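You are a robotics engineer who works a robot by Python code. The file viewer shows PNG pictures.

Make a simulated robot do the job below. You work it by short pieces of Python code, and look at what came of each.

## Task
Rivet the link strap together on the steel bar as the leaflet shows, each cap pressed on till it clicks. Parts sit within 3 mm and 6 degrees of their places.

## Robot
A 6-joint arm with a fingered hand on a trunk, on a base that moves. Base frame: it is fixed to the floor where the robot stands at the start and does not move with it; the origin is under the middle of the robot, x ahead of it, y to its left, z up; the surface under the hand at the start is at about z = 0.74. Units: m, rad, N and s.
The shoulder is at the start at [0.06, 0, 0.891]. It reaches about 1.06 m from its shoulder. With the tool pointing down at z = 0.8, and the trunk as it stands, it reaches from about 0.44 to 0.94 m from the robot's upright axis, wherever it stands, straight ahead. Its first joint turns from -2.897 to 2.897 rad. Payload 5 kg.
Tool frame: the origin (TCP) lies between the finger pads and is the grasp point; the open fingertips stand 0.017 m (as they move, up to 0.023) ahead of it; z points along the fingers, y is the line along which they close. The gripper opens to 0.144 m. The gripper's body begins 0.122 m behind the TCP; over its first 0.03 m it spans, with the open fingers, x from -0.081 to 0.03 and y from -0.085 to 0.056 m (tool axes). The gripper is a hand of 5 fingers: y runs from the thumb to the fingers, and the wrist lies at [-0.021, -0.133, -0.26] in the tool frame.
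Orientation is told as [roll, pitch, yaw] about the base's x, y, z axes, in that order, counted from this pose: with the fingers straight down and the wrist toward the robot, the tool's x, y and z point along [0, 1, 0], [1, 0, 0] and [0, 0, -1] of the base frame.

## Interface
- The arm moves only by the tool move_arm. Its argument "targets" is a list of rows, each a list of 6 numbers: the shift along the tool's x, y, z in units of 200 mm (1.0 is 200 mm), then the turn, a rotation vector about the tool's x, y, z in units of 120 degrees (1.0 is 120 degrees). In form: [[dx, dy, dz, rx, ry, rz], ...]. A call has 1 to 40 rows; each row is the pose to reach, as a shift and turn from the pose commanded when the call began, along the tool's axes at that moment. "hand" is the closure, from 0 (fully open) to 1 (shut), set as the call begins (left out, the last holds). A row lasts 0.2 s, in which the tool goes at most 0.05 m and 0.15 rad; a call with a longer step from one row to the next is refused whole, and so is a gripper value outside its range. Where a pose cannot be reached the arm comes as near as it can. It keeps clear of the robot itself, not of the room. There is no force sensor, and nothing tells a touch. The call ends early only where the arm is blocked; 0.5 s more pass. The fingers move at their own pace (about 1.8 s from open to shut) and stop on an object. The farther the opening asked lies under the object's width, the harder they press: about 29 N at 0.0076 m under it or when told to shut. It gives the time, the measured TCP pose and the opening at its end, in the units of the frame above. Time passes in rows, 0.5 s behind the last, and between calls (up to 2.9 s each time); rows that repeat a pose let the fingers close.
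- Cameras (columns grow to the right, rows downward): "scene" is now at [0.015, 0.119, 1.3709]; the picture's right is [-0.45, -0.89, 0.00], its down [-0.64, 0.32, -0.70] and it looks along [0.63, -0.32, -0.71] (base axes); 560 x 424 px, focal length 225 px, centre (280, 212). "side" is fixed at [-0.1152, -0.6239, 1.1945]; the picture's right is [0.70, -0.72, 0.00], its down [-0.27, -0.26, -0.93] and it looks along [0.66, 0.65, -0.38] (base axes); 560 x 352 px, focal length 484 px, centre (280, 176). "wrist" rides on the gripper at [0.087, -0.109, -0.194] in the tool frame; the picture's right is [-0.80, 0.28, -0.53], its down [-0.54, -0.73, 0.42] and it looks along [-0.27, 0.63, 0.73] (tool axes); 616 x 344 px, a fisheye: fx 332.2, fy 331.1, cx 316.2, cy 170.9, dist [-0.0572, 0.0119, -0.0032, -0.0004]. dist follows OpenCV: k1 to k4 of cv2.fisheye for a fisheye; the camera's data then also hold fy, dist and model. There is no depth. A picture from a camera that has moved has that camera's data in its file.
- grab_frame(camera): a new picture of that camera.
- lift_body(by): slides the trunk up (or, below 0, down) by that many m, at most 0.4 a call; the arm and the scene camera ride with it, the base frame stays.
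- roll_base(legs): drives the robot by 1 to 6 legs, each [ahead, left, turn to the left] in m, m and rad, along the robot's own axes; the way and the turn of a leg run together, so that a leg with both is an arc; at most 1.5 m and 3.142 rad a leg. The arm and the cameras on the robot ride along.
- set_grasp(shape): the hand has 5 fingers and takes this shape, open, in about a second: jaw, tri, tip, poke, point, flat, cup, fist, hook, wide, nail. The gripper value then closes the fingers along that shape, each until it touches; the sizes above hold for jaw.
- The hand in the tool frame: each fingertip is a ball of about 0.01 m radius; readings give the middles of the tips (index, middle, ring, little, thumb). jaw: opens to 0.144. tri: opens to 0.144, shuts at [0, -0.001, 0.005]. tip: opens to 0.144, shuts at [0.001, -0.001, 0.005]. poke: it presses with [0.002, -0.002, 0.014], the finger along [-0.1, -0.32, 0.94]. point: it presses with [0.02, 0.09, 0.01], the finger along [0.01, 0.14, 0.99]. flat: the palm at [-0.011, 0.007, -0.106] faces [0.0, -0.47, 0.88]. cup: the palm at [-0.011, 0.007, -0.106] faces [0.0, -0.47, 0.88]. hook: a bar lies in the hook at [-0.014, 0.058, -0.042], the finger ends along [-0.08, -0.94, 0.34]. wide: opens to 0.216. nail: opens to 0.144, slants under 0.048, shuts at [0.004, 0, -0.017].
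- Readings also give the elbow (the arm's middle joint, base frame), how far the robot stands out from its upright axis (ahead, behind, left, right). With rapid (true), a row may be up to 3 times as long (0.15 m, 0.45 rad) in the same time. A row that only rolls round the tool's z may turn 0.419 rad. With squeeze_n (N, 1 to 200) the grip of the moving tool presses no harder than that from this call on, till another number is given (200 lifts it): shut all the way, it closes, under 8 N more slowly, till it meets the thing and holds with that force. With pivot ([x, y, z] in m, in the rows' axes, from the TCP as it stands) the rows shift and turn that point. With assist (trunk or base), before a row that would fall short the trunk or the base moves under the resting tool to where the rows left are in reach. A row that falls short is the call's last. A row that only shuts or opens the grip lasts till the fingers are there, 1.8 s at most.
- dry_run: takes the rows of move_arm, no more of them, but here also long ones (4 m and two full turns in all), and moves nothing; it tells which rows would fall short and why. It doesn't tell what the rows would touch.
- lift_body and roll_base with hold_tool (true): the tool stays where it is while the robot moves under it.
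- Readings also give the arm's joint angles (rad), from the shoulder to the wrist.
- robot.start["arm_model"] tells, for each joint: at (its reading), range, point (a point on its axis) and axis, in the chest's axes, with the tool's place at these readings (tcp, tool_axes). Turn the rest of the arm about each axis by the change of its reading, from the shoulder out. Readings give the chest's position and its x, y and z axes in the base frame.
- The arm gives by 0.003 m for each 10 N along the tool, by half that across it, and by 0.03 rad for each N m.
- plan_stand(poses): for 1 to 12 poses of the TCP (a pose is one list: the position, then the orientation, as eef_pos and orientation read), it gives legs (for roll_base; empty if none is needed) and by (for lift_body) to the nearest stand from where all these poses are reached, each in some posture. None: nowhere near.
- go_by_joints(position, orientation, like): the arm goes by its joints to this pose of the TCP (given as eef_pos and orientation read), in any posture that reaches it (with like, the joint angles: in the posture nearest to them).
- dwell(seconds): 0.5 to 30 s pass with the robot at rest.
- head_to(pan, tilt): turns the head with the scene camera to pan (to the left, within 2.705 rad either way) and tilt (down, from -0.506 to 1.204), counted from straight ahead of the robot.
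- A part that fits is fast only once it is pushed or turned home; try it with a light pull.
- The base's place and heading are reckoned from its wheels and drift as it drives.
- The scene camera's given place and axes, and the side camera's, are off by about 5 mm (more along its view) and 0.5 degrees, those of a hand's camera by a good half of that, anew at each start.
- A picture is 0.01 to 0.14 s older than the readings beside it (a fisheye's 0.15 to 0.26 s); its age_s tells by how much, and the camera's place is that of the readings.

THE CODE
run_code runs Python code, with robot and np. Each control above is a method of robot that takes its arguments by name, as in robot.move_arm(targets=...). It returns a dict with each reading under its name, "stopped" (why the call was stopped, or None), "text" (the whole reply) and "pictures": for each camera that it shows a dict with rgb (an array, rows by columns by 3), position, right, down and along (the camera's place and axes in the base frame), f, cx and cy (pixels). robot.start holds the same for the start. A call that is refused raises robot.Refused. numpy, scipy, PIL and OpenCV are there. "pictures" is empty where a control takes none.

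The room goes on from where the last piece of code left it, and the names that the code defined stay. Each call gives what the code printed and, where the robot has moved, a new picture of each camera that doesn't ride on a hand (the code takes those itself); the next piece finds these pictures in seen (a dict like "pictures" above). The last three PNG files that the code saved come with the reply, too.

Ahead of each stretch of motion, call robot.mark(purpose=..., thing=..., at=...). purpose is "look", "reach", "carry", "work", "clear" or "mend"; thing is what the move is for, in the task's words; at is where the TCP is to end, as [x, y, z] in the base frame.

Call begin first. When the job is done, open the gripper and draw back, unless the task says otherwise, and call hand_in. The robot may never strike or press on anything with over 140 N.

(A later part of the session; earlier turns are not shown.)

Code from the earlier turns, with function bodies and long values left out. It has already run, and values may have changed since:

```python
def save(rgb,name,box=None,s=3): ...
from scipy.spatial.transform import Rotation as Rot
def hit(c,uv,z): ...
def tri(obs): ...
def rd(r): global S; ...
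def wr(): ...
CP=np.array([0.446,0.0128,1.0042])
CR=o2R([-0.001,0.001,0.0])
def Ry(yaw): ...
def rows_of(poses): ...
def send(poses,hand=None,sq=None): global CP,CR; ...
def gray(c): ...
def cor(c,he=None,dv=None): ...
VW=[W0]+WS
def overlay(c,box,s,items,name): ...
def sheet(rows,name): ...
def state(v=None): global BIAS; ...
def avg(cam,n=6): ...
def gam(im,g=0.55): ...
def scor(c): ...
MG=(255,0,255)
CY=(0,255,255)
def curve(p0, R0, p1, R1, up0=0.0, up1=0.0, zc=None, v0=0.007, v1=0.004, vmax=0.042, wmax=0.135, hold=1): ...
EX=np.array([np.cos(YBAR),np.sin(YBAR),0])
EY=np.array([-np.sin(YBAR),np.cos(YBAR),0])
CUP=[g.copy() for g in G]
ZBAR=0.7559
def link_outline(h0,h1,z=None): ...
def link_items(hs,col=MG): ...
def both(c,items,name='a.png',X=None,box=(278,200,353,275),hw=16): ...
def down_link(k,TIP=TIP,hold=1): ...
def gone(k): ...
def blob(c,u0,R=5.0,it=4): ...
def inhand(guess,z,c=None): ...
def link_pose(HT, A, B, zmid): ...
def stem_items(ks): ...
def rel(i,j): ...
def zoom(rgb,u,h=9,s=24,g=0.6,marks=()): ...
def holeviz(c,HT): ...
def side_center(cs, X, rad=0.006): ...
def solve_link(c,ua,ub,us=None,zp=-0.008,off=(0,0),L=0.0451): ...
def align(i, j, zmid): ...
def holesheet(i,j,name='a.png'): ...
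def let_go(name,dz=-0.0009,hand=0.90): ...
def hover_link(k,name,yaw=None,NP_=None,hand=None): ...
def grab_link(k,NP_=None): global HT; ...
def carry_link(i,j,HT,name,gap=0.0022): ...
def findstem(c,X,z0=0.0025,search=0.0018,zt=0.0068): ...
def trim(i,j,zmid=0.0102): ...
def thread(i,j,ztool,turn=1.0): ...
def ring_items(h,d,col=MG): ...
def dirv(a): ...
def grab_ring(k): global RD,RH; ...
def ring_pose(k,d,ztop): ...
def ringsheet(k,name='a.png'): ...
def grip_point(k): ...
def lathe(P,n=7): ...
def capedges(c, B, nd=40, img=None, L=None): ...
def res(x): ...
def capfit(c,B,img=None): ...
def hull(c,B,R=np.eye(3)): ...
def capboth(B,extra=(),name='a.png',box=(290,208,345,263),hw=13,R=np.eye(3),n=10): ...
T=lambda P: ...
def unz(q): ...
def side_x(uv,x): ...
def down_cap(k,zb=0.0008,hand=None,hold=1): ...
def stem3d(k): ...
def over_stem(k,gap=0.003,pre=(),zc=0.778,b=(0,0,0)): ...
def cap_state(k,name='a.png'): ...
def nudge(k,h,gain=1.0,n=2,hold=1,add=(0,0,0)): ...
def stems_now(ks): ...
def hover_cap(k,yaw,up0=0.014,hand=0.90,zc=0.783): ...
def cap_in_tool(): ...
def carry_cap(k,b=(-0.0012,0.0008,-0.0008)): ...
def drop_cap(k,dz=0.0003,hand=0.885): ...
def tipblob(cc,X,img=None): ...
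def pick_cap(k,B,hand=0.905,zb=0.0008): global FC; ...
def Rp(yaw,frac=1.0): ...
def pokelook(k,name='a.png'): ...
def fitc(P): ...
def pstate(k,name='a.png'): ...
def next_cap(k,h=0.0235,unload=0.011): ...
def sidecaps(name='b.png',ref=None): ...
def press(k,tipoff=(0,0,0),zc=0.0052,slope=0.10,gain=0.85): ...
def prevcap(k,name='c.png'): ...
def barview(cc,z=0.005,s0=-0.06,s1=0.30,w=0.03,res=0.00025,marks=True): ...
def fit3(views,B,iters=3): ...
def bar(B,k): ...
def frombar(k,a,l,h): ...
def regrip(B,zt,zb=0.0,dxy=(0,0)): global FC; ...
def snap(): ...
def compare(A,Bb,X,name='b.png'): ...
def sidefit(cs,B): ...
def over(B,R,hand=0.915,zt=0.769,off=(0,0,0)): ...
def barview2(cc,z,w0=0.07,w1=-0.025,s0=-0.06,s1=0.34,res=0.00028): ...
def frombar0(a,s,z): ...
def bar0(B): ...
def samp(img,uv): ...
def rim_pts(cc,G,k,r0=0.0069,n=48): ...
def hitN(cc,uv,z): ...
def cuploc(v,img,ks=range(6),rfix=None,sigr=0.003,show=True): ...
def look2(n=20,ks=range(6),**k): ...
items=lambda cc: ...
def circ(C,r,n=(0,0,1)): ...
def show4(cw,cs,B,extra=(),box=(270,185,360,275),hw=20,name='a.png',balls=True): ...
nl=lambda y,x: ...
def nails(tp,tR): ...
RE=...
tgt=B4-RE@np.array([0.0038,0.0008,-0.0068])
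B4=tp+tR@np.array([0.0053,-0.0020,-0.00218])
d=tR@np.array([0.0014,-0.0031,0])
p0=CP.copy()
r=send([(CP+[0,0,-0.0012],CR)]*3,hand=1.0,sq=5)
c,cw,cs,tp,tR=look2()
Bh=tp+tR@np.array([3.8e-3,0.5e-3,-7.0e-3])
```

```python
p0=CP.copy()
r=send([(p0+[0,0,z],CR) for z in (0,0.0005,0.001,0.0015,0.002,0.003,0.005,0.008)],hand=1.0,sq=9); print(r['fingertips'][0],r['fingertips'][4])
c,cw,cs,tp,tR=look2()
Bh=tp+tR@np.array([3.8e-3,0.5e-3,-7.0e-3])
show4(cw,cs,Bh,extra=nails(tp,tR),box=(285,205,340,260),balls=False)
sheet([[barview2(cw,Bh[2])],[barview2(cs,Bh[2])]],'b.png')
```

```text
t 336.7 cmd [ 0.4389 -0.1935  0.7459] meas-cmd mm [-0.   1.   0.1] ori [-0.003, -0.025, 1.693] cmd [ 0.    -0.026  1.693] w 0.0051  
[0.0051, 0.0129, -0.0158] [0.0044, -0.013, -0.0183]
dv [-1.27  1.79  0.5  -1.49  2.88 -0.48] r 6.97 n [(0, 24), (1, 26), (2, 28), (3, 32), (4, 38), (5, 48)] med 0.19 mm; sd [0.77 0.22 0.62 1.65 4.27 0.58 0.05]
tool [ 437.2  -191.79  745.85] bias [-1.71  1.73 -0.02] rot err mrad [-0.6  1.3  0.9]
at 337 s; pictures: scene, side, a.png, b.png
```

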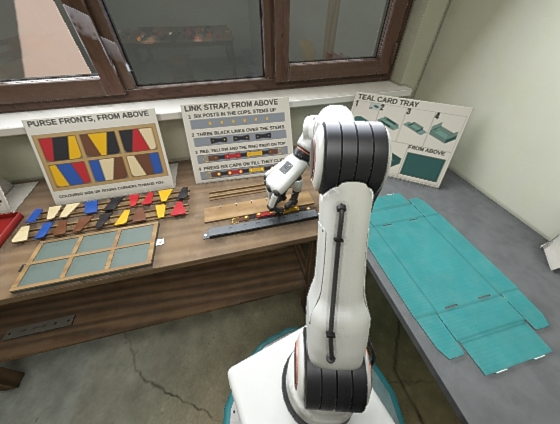

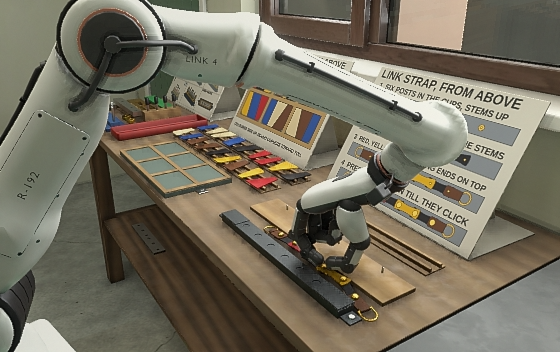

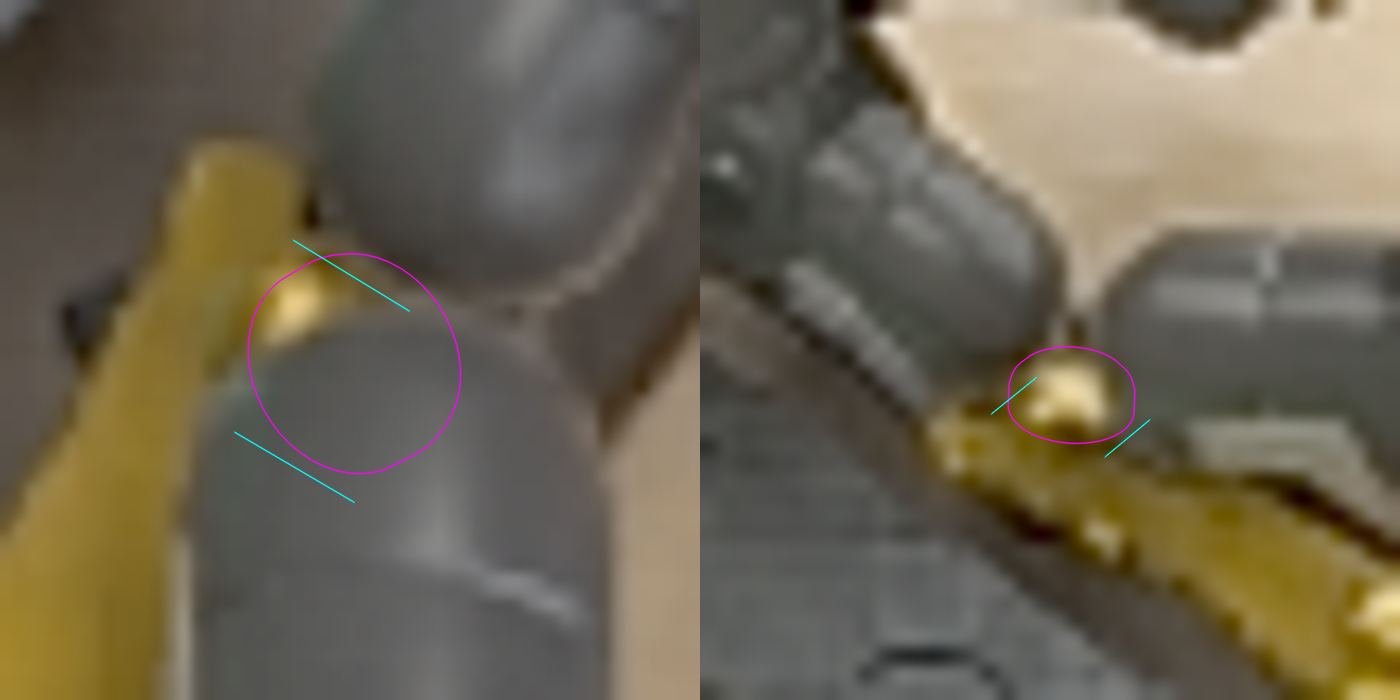

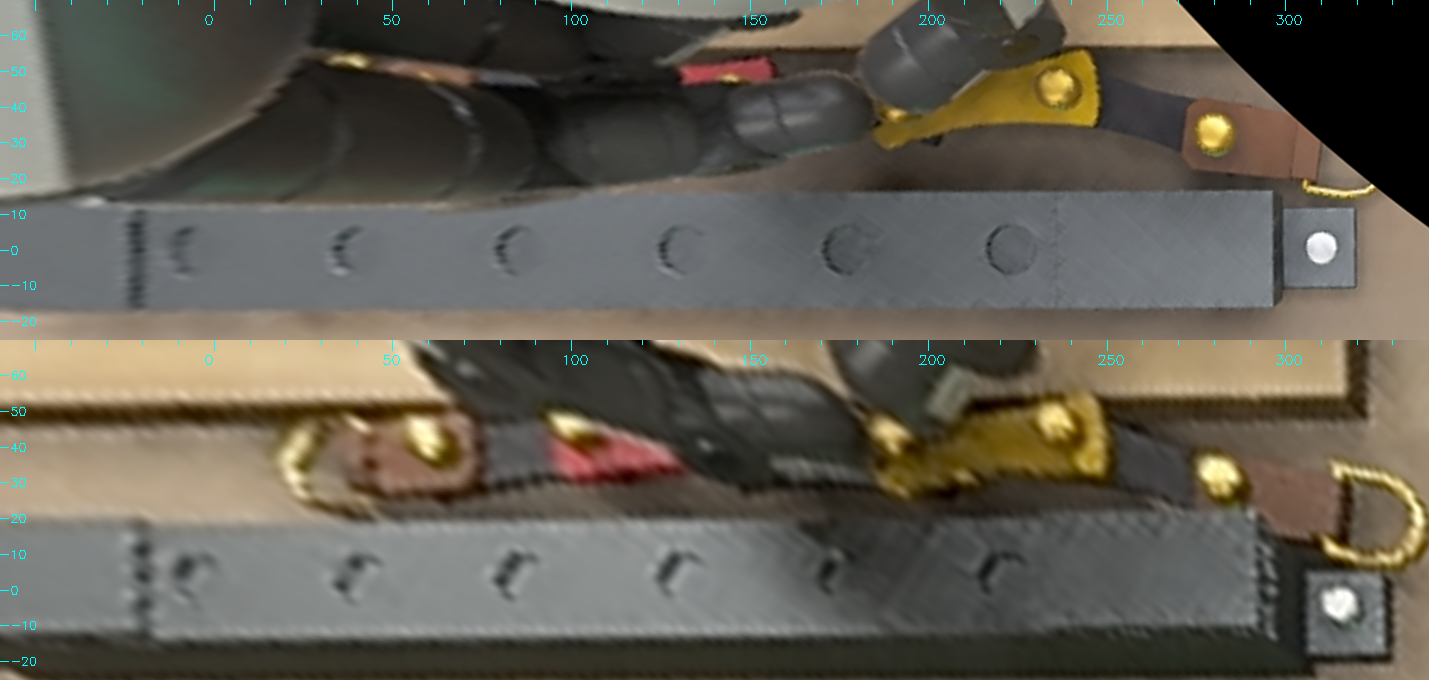

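```python
A6=(cw['rgb'],cs['rgb']); p0=CP.copy()
r=send([(p0+[0,0,z],CR) for z in (0.002,0.006,0.010,0.014,0.018,0.021,0.023,0.024)]); print(r['fingertips'][0],r['fingertips'][4])
c,cw,cs,tp,tR=look2()
Bh=tp+tR@np.array([4.8e-3,0.0e-3,-6.5e-3])
show4(cw,cs,Bh,extra=nails(tp,tR),box=(285,205,340,260),balls=False)
save(gam(cw['rgb'],0.75),'b.png',box=(80,50,420,344),s=3.2)
save(gam(cs['rgb'],0.7),'c.png',box=(230,190,410,335),s=6)
```

```text
t 339.1 cmd [ 0.4389 -0.1935  0.7699] meas-cmd mm [-1.3 -1.3 -0.2] ori [-0.003, -0.025, 1.693] cmd [ 0.    -0.026  1.693] w 0.0047  
[0.0051, 0.0129, -0.0158] [0.0042, -0.0115, -0.0187]
dv [-0.42  1.6  -0.75  3.2  -0.32 -1.94] r 7.04 n [(0, 29), (1, 25), (2, 27), (3, 30), (4, 32), (5, 46)] med 0.21 mm; sd [0.57 0.19 0.74 1.82 2.77 0.63 0.05]
tool [ 437.48 -192.09  767.93] bias [-1.42  1.42 -1.94] rot err mrad [ 3.3 -3.6  0.1]
at 340 s; pictures: scene, side, a.png, b.png, c.png
```

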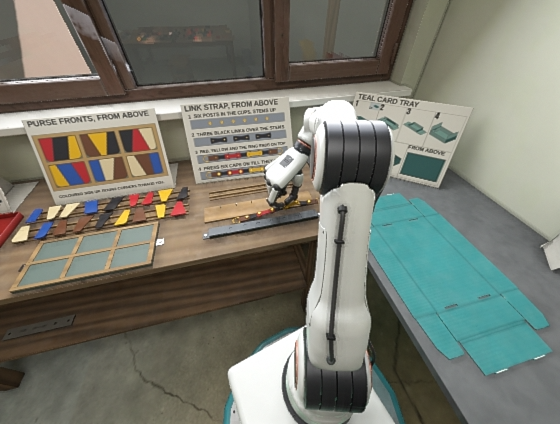

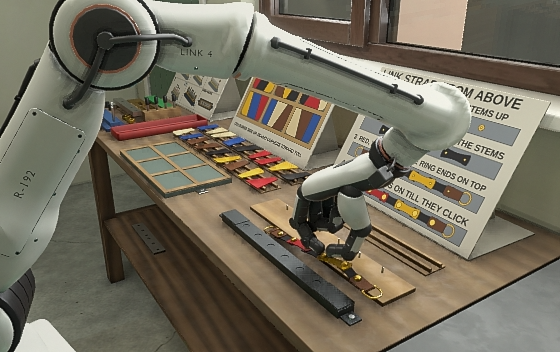

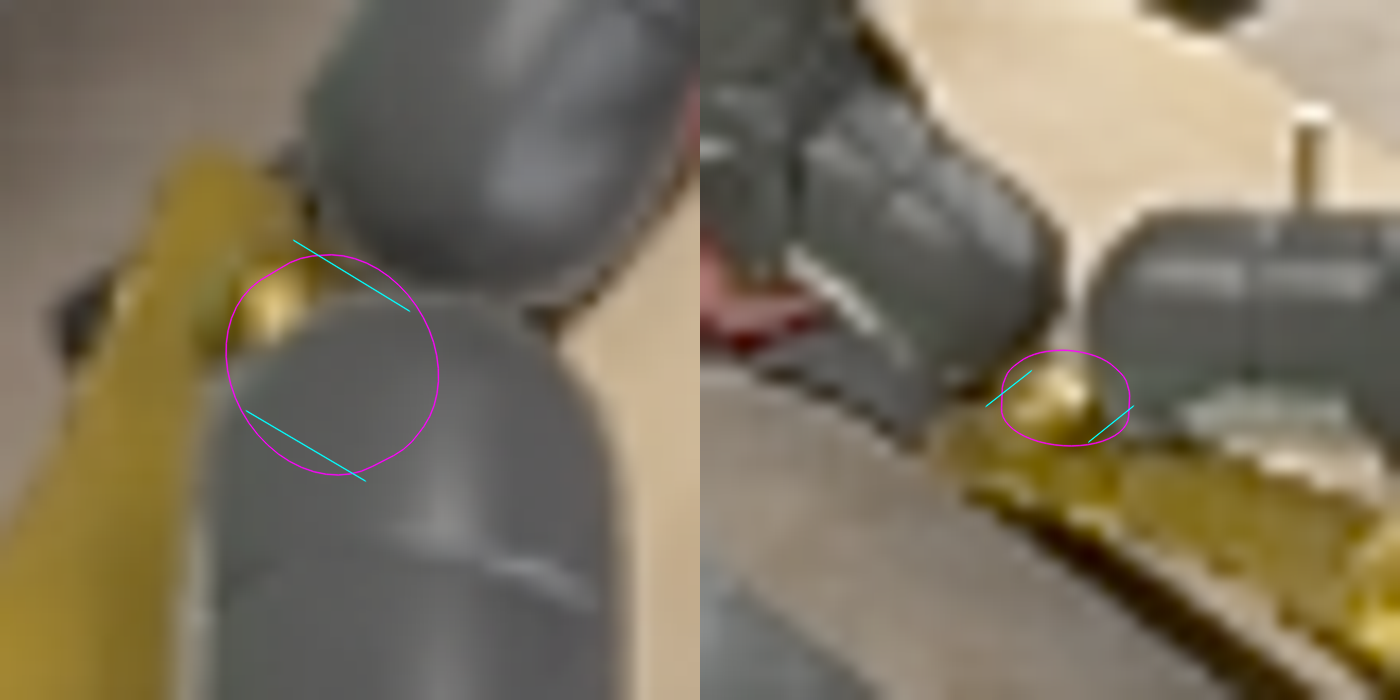

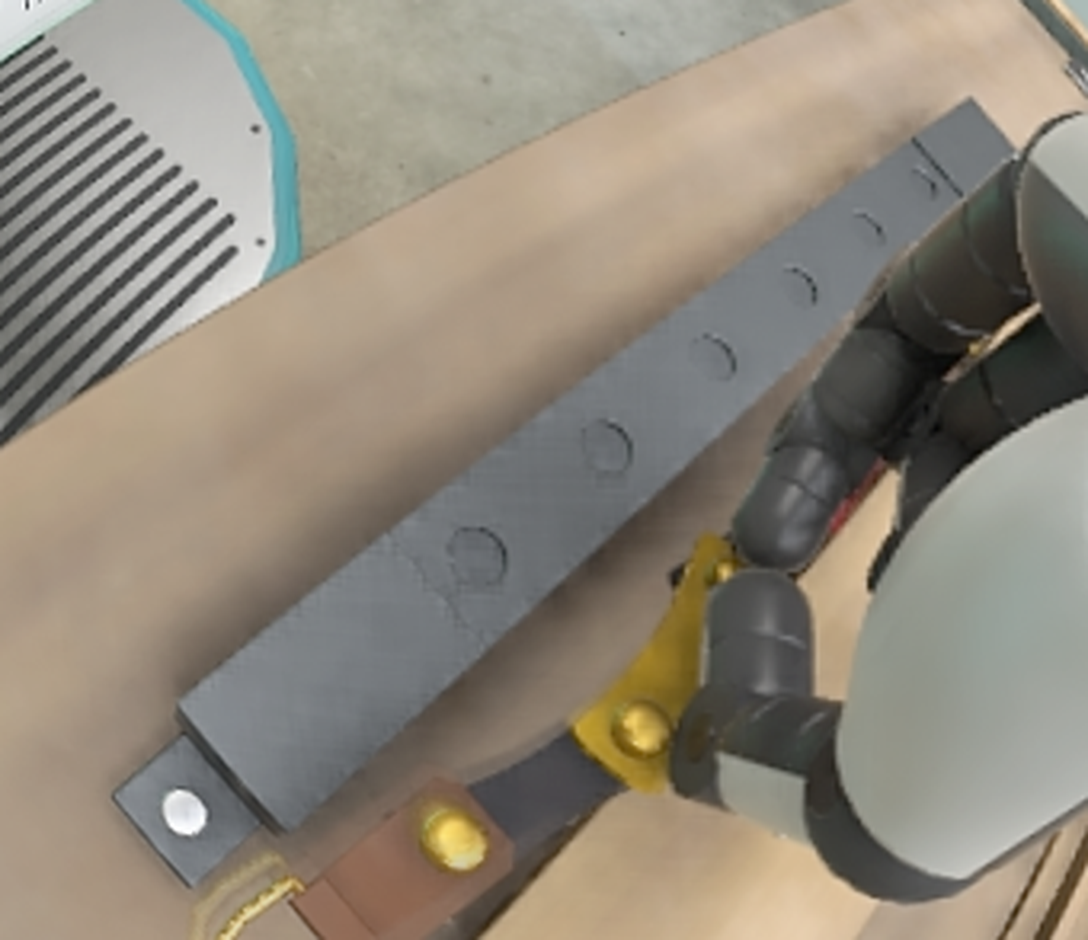

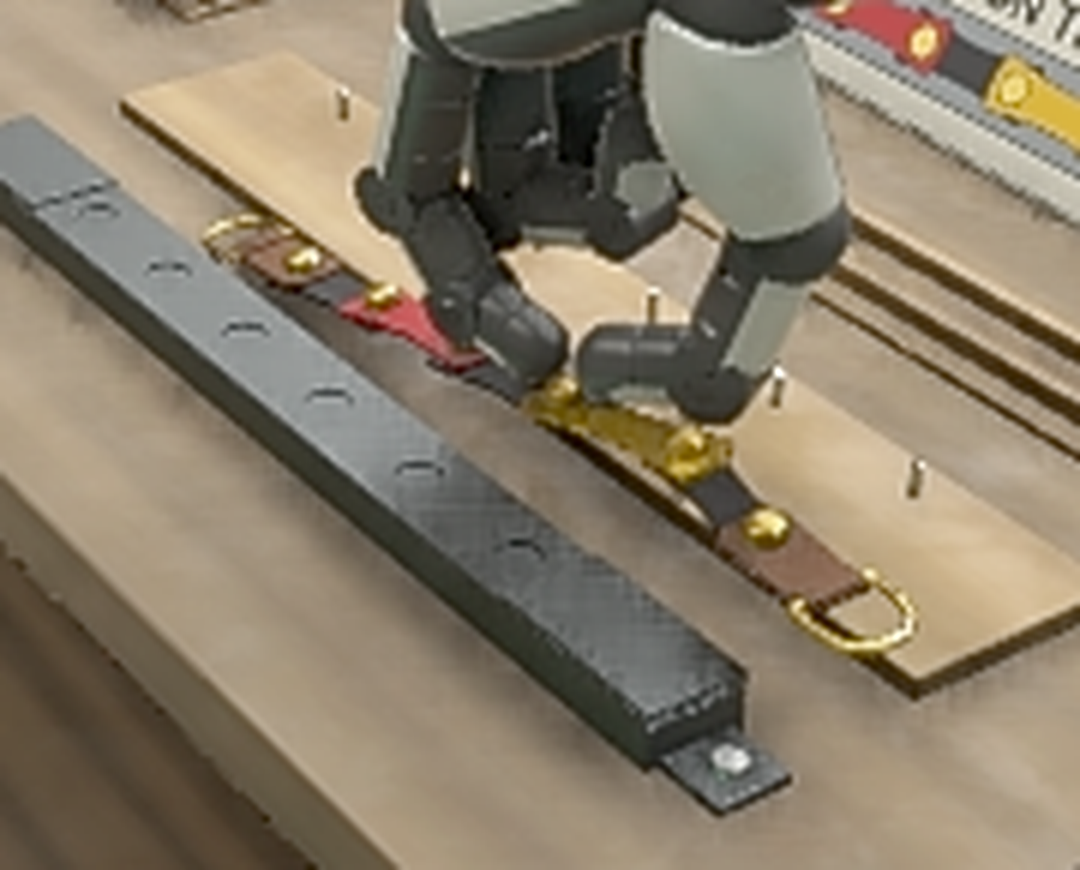

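```python
A28=(cw['rgb'],cs['rgb'])
w1=avg('wrist',4); cw=dict(cor(c)); cw['rgb']=avg('wrist',12)['rgb']; cs=scor(avg('side',20)); w2=avg('wrist',4)
print(np.round(w1['position']-c['position'],4))
sheet([[zoom(x,(295,255),h=55,s=6,g=0.7) for x in (A28[0],w2['rgb'])]],'a.png')
save(gam(cw['rgb'],0.75),'b.png',box=(130,170,380,344),s=5)
save(gam(cs['rgb'],0.7),'c.png',box=(255,210,395,310),s=9)
```

```text
[ 0.0004 -0.0002  0.0009]
at 340 s; pictures: a.png, b.png, c.png
```

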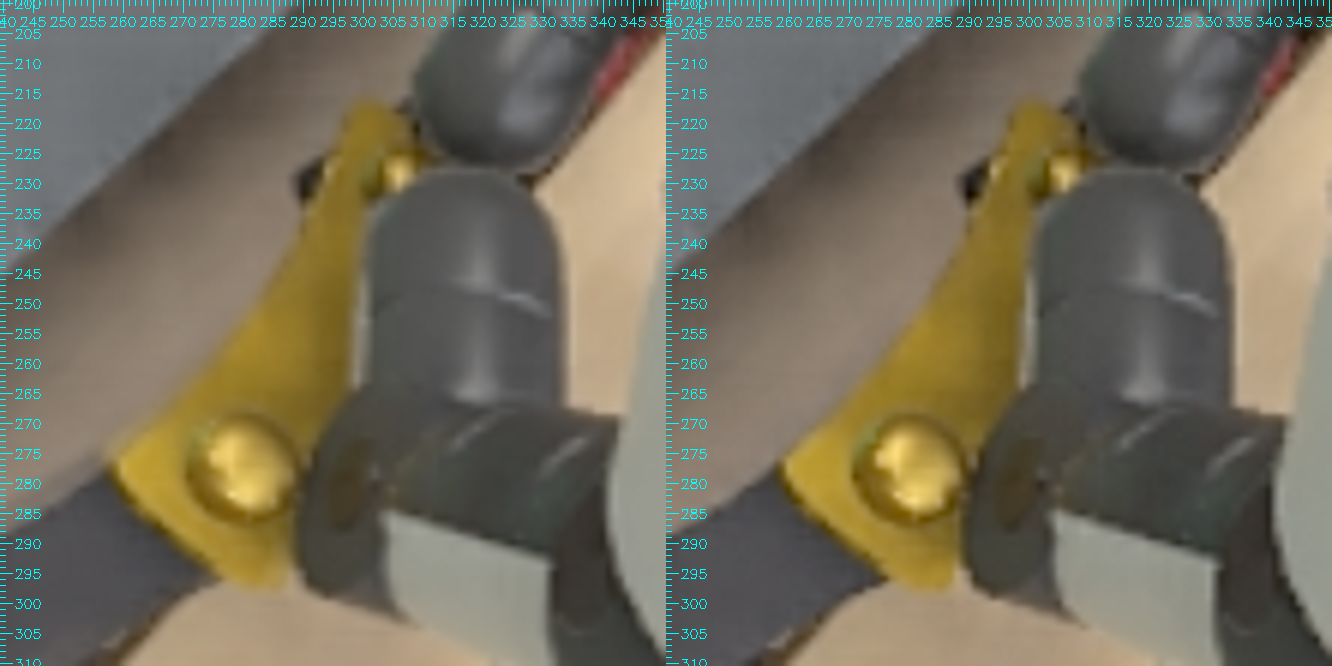

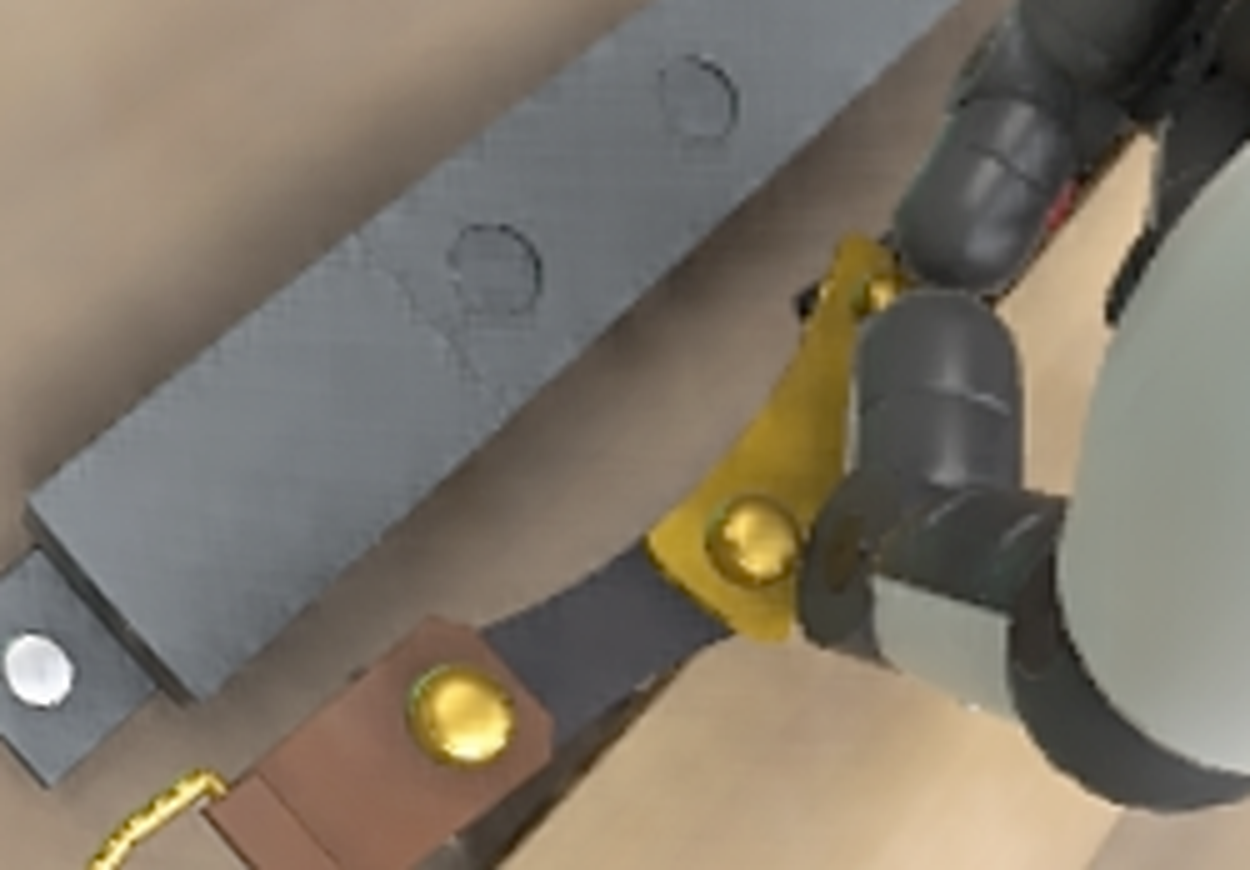

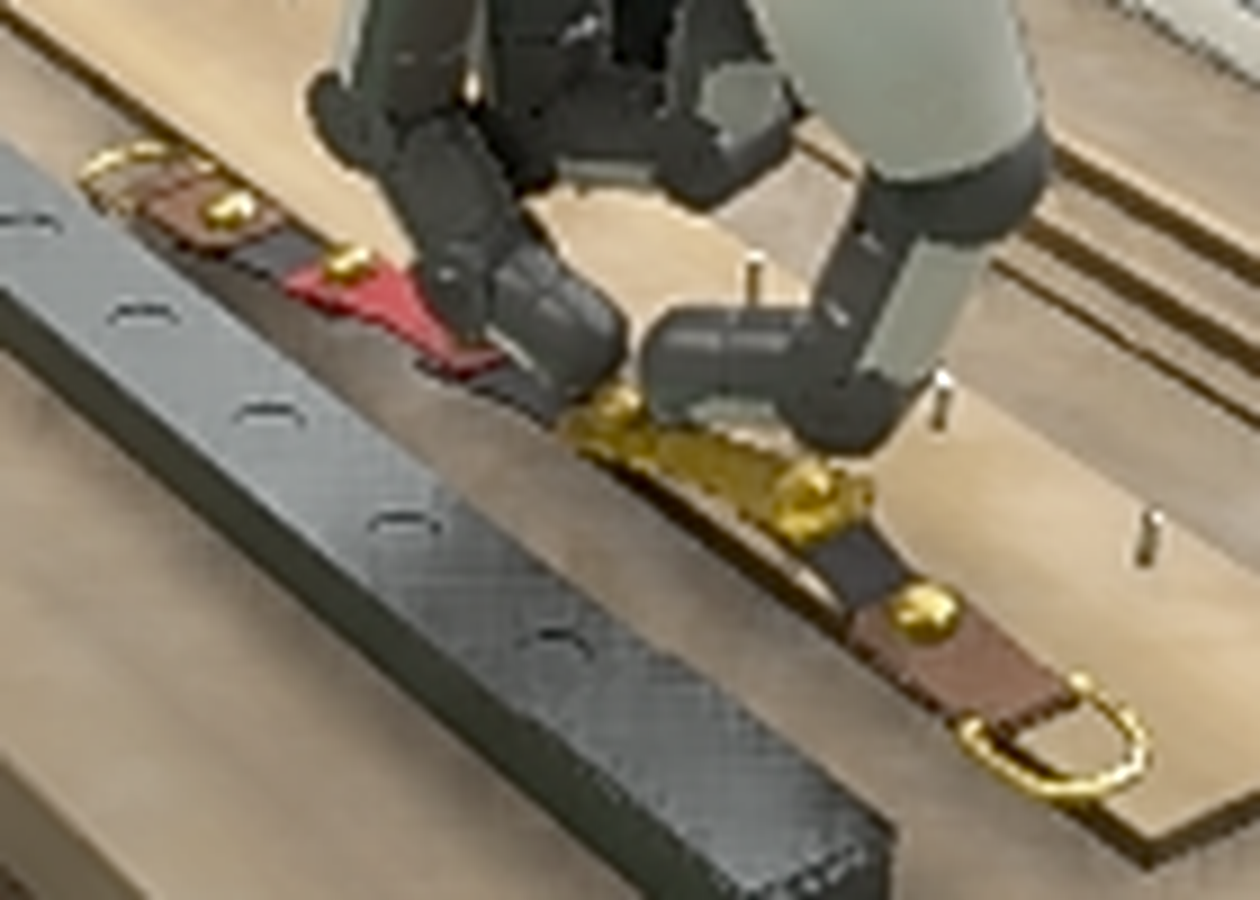

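```python
c,cw,cs,tp,tR=look2()
Z=lambda x,y:np.array([255+x/9-.5,210+y/9-.5+0.3]); Wp=lambda x,y:np.array([130+x/5-.5,170+y/5-.5])
for n,a,b in [('cap4',np.array([309.,232]),Z(615,405)),('cap5',Wp(753,541),Z(812,490)),('cap6',Wp(462,715),Z(925,610)),('ring near root',Wp(215,783),Z(968,728)),('yellow corner',Wp(645,537),Z(790,543))]:
    X,e=tri([(cw,a),(cs,b)]); print(n,bar0(X),e,'tool',np.round(tR.T@(X-tp)*1000,1))
for n,b,z in [('cap1',Z(232,208),0.750),('cap1',Z(232,208),0.752),('cap2',Z(348,263),0.757),('cap2',Z(348,263),0.759),('ring tip',Z(100,160),0.744)]: print(n,bar0(hit(cs,b,z)))
sc=avg('scene',20); save(gam(sc['rgb'],0.8),'c.png',box=(195,175,325,250),s=9)
```

```text
dv [-0.56  1.78 -1.5   3.05 -0.37 -3.2 ] r 7.04 n [(0, 28), (1, 25), (2, 27), (3, 32), (4, 34), (5, 47)] med 0.22 mm; sd [0.57 0.19 0.76 1.88 2.79 0.63 0.05]
tool [ 437.53 -192.16  767.97] bias [-1.37  1.35 -1.9 ] rot err mrad [ 3.  -2.4  0. ]
cap4 [ 40.9  190.7  774.07] [array([ 0.33, -0.93]), array([0.35, 0.25])] tool [ 5.5  1.9 -6.1]
cap5 [ 46.91 236.34 779.31] [array([-0.27,  1.79]), array([-0.68, -0.27])] tool [ 15.5 -42.8 -12.6]
cap6 [ 35.28 279.68 782.98] [array([-0.02,  1.  ]), array([-0.38, -0.08])] tool [ 41.3 -79.4 -17.4]
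ring near root [ 22.38 305.32 779.87] [array([0.01, 0.57]), array([-0.22, -0.03])] tool [ 62.2 -99.2 -14.9]
yellow corner [ 36.91 244.2  775.8 ] [array([-0.02,  0.15]), array([-0.06, -0.02])] tool [ 27.6 -46.9  -9.3]
cap1 [ 45.85  53.05 750.  ]
cap1 [ 43.88  56.09 752.  ]
cap2 [ 46.28  95.53 757.  ]
cap2 [ 44.27  98.42 759.  ]
ring tip [ 39.24  10.4  744.  ]
at 340 s; pictures: c.png
```

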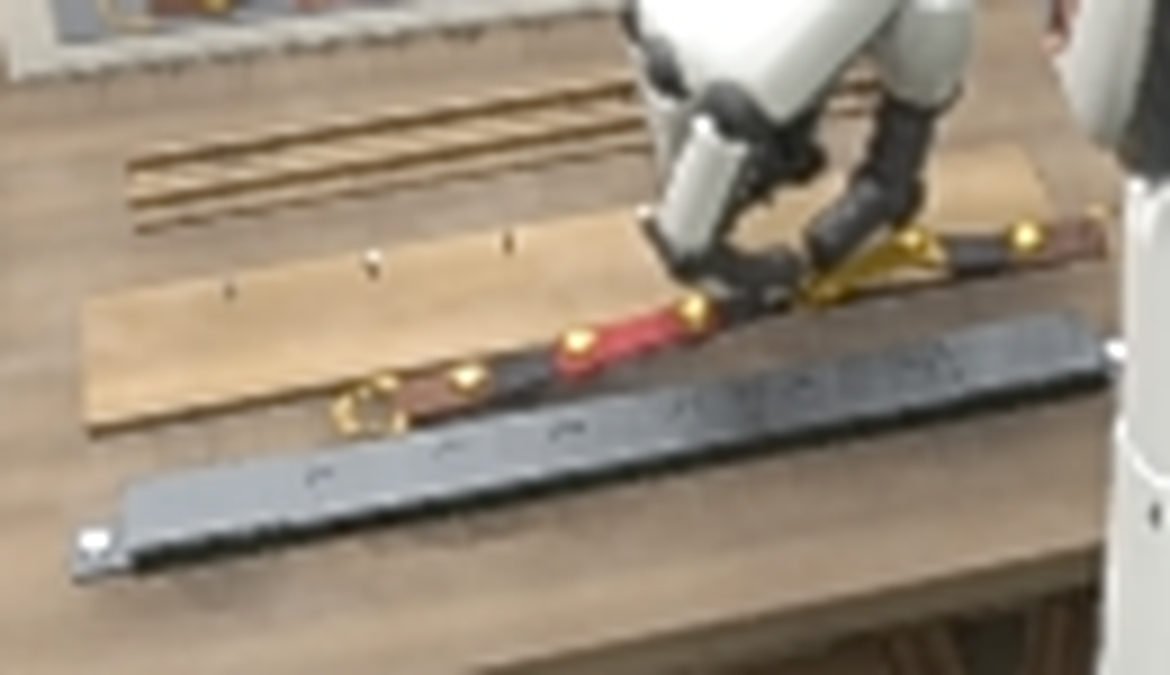

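```python
Pv=frombar0(39,10.4,0.7425); uu=frombar0(41,190,0.7425)-Pv; uu/=np.linalg.norm(uu); ax=np.cross(uu,[0,0,1])
bias0=tp-CP; T0=tp.copy(); R00=CR.copy()
def swing(th,ps):
    R=Rot.from_rotvec([0,0,np.radians(ps)]).as_matrix()@Rot.from_rotvec(ax*np.radians(th)).as_matrix()
    return (Pv+R@(T0-Pv)-bias0,R@R00)
path=[(0.6,0),(1.6,-0.5),(2.7,-1.6),(3.6,-3.2),(4.2,-5.2),(4.6,-7.3),(4.8,-9.3),(4.8,-11),(4.6,-12.4),(4.2,-13.2),(3.4,-13.5),(2.4,-13.5),(1.3,-13.5),(0.3,-13.5),(0,-13.5)]
P=[swing(*p) for p in path]
print([list(bar0(p[0]+bias0)) for p in P[::4]])
print(robot.dry_run(targets=rows_of(P))['text'][:400])
```

```text
[[np.float64(46.7), np.float64(190.16), np.float64(769.86)], [np.float64(30.54), np.float64(188.05), np.float64(781.1)], [np.float64(8.4), np.float64(185.32), np.float64(782.34)], [np.float64(4.6), np.float64(186.65), np.float64(772.05)]]
every row is in reach
fingertips at the last pose, as now bent (base frame): [[0.395, -0.168, 0.786], [0.41, -0.189, 0.849], [0.432, -0.195, 0.858], [0.451, -0.2, 0.866], [0.394, -0.192, 0.788]]
at 340 s; pictures: scene, side
```

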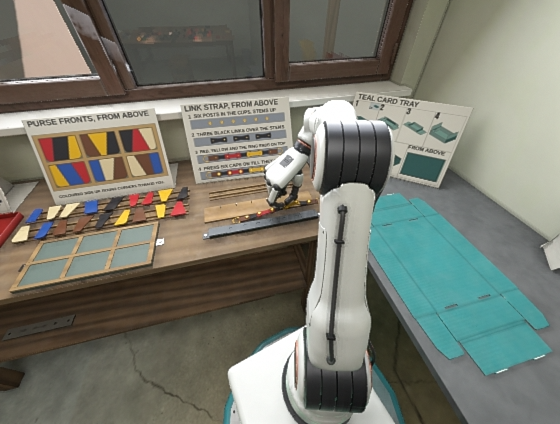

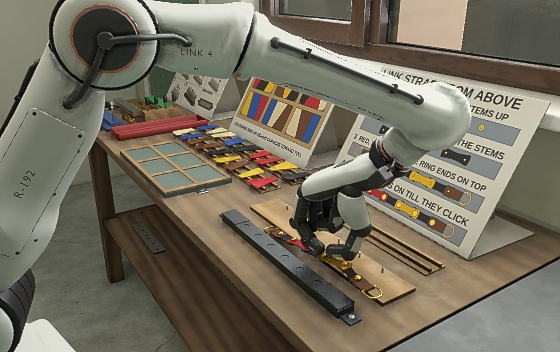

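```python
robot.mark(purpose='mend',thing='link strap',at=[float(x) for x in P[-1][0]-[0,0,0.011]])
r=send(P); print(r['fingertips'][0],r['fingertips'][4])
w=wr(); VW.append(w); gray(w); w['dv']=np.array([0,0.0016,0,0,0,0]); c=w
cw=dict(cor(c)); cw['rgb']=avg('wrist',12)['rgb']; cs=scor(avg('side',20))
save(gam(cw['rgb'],0.75),'b.png',box=(80,50,420,344),s=3.2)
save(gam(cs['rgb'],0.7),'a.png',box=(230,190,410,335),s=6)
sc=avg('scene',16); save(gam(sc['rgb'],0.8),'c.png',box=(195,175,325,250),s=9)
```

```text
t 343.9 cmd [ 0.3985 -0.1809  0.7699] meas-cmd mm [ 1.   1.1 -0.5] ori [0.003, -0.028, 1.457] cmd [ 0.    -0.026  1.457] w 0.0016  
[0.0056, 0.0126, -0.0163] [0.0033, -0.0098, -0.018]
at 345 s; pictures: scene, side, b.png, a.png, c.png
```

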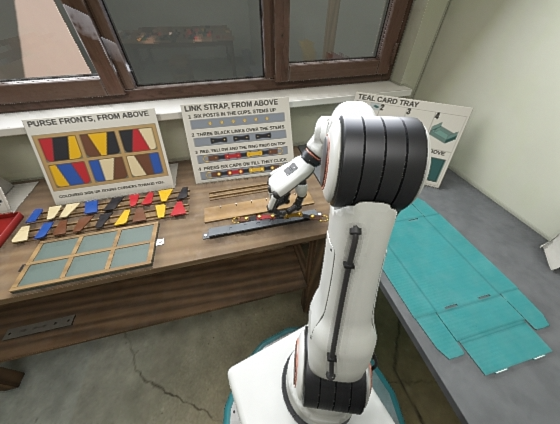

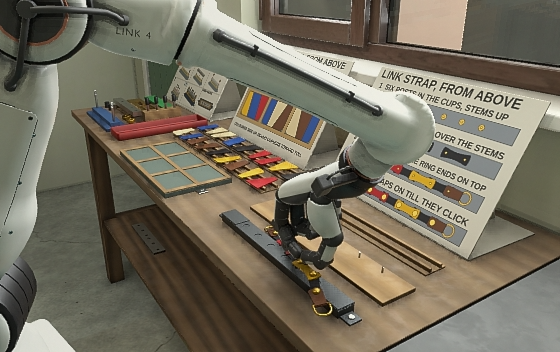

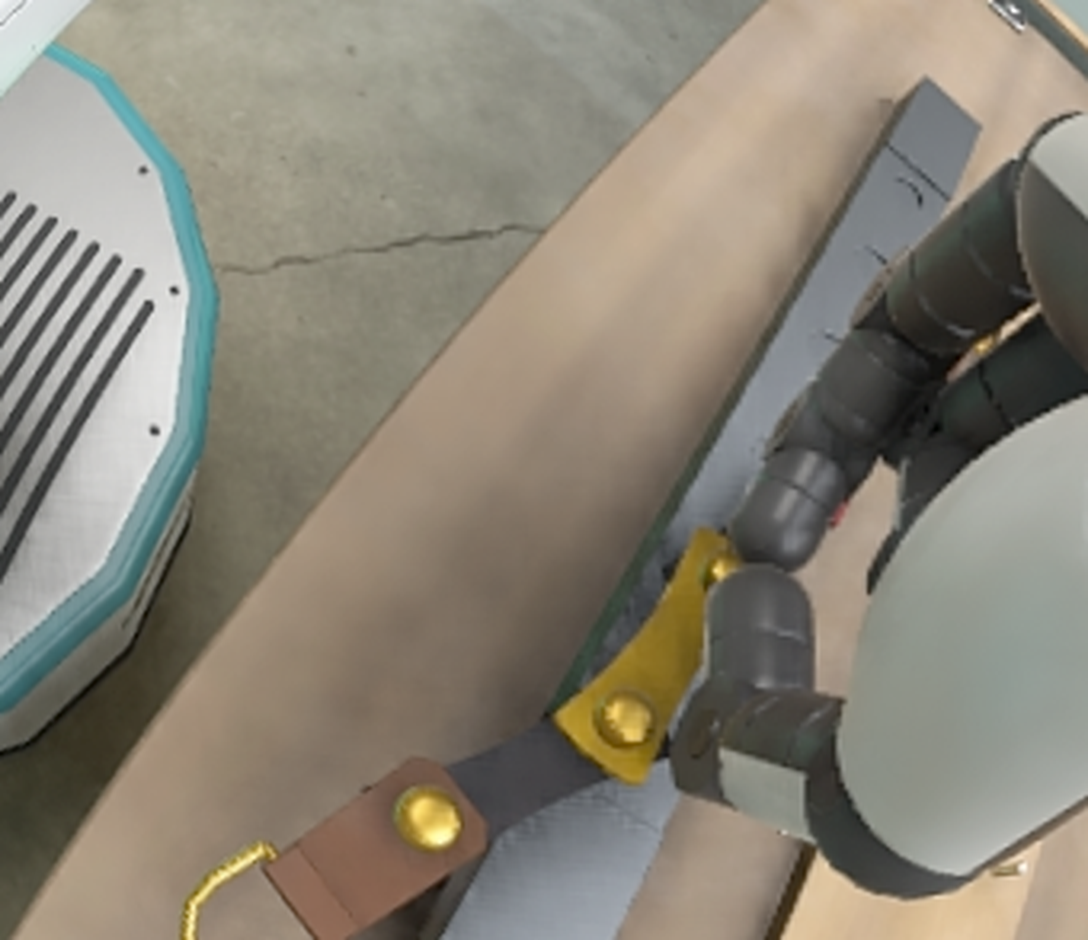

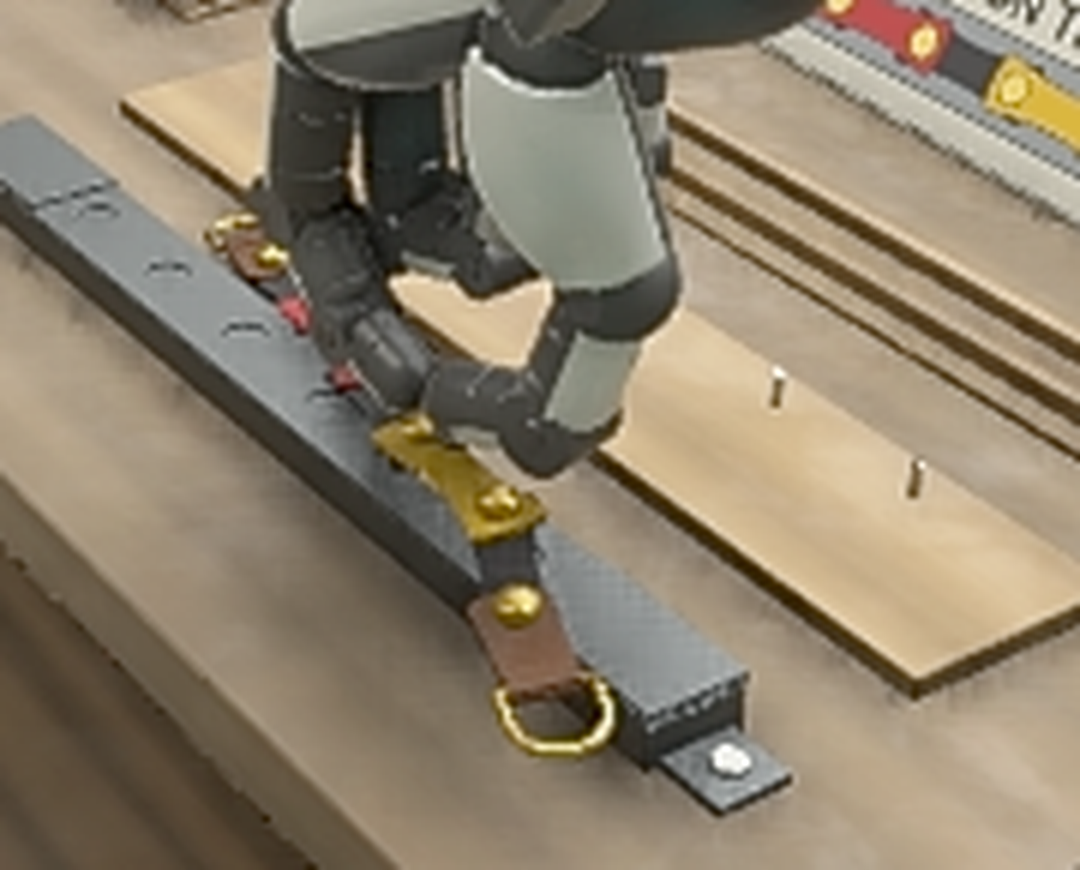

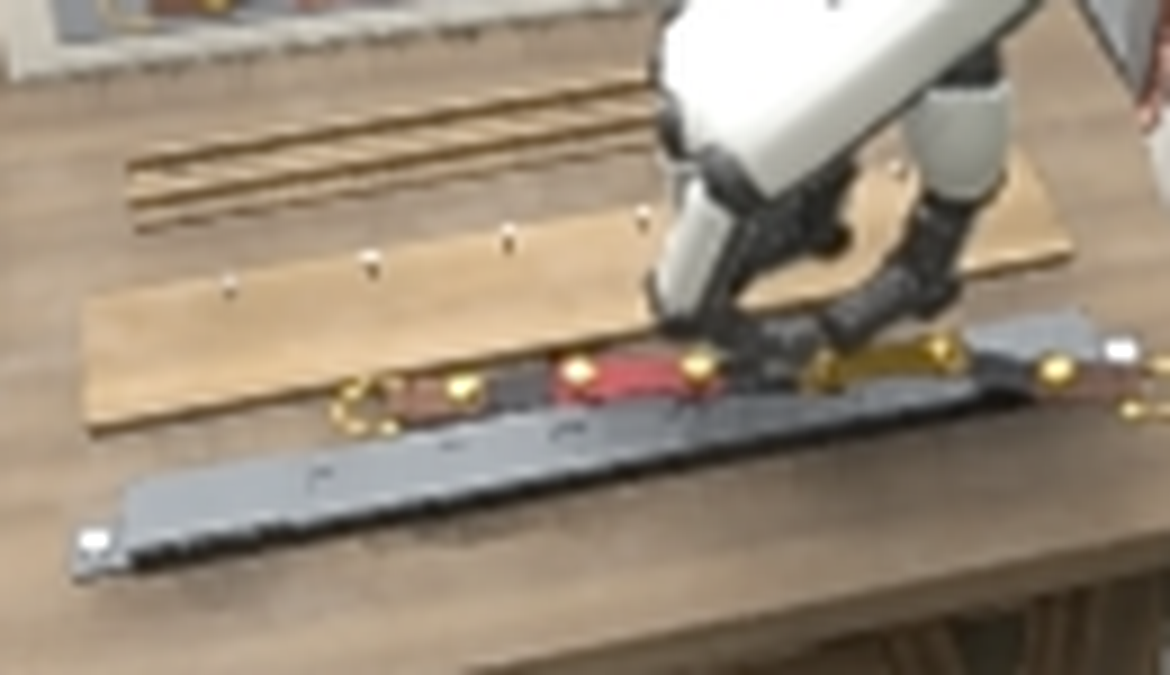

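```python
w=wr(); w['dv']=np.array([-0.0006,0.0017,0,0,0,0]); gray(w); VW.append(w); c=w
cw=dict(cor(c)); cw['rgb']=avg('wrist',12)['rgb']; cs=scor(avg('side',20)); tp,tR=state()
Z=lambda x,y:np.array([230+x/6-.5,190+y/6-.5+0.3]); Wp=lambda x,y:np.array([80+x/3.2-.5,50+y/3.2-.5])
for n,a,b in [('cap4',np.array([308.,231]),Z(420,425)),('cap5',Wp(625,718),Z(498,500)),('cap6',Wp(430,818),Z(518,603)),('ring near root',Wp(267,850),Z(503,700)),('yellow corner',Wp(555,713),Z(472,540))]:
    X,e=tri([(cw,a),(cs,b)]); print(n,bar0(X),e,'tool',np.round(tR.T@(X-tp)*1000,1))
items=[(circ(np.r_[CUP[k][:2],ZBAR],0.007),MG) for k in range(6)]+[(np.array([frombar0(a,s,ZBAR) for s in np.linspace(-13,235,40)]),CY) for a in (-16,16)]+[(np.array([frombar0(a,s,ZBAR+.0025) for s in np.linspace(238,290,10)]),CY) for a in (-16,16)]
cwg=dict(cw); cwg['rgb']=gam(cw['rgb'],0.75); overlay(cwg,(170,60,410,344),4,items,'a.png')
```

```text
tool [ 397.35 -177.39  769.06] bias [-1.12  3.5  -0.82] rot err mrad [0.3 1.9 0.9]
cap4 [ -2.12 184.11 774.45] [array([-0.01, -0.06]), array([0.03, 0.01])] tool [ 6.2  1.9 -5.3]
cap5 [ -9.27 227.67 777.66] [array([0.38, 1.02]), array([-0.45, -0.04])] tool [ 18.3 -40.5  -9.6]
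cap6 [-32.02 266.63 778.28] [array([0.41, 1.02]), array([-0.43, -0.02])] tool [ 45.4 -76.5 -11.1]
ring near root [-52.33 288.22 772.09] [array([0.4 , 1.07]), array([-0.45, -0.03])] tool [ 68.  -95.8  -5.4]
yellow corner [-20.92 233.16 772.98] [array([0.18, 0.54]), array([-0.23, -0.03])] tool [ 30.5 -44.7  -5. ]
at 345 s; pictures: a.png
```

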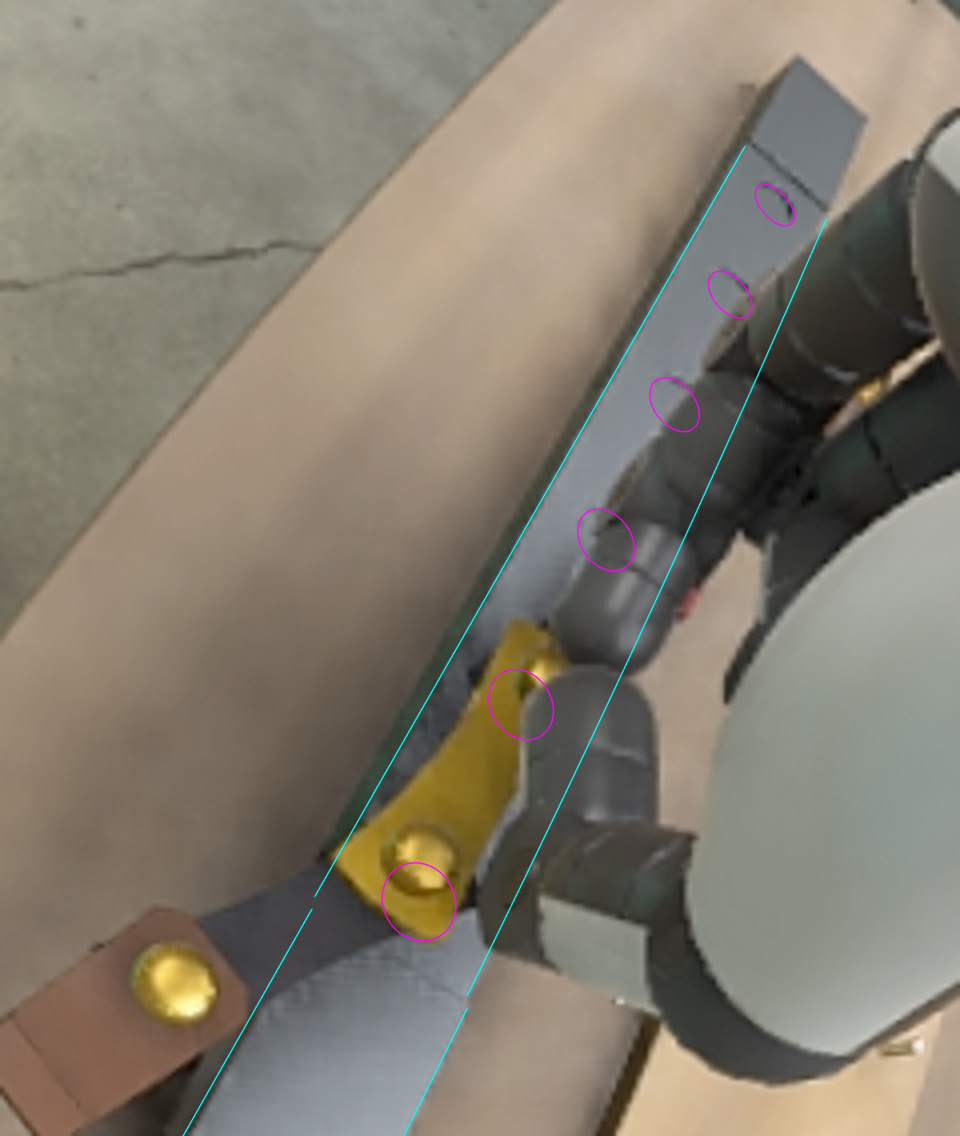

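```python
d=0.0015*EX+0.016*EY; p0=CP.copy(); dz=np.array([0,0,-0.0118])
P=[(p0+d*a+dz*b,CR) for a,b in [(0.12,0),(0.35,0.05),(0.62,0.15),(0.85,0.3),(1,0.5),(1,0.7),(1,0.88),(1,1),(1,1)]]
r=send(P,sq=6); print(r['fingertips'][0],r['fingertips'][4])
def look3(dv=(-0.0006,0.0017,0)):
    w=wr(); w['dv']=np.r_[dv,0,0,0.]; gray(w); VW.append(w)
    cw=dict(cor(w)); cw['rgb']=avg('wrist',12)['rgb']; cs=scor(avg('side',20)); tp,tR=state(); return w,cw,cs,tp,tR
c,cw,cs,tp,tR=look3()
cwg=dict(cw); cwg['rgb']=gam(cw['rgb'],0.75); overlay(cwg,(110,60,410,344),3.6,items,'b.png')
save(gam(cs['rgb'],0.7),'a.png',box=(230,190,410,335),s=6)
sc=avg('scene',16); save(gam(sc['rgb'],0.8),'c.png',box=(195,175,335,250),s=9)
```

```text
t 346.5 cmd [ 0.4035 -0.1656  0.7581] meas-cmd mm [-0.2 -0.4  1.2] ori [0.003, -0.028, 1.457] cmd [ 0.    -0.026  1.457] w 0.0015  
[0.0056, 0.0126, -0.0163] [0.0033, -0.0098, -0.018]
tool [ 401.6  -164.99  758.74] bias [-1.94  0.65  0.66] rot err mrad [0.7 1.5 1.1]
at 347 s; pictures: scene, side, b.png, a.png, c.png
```

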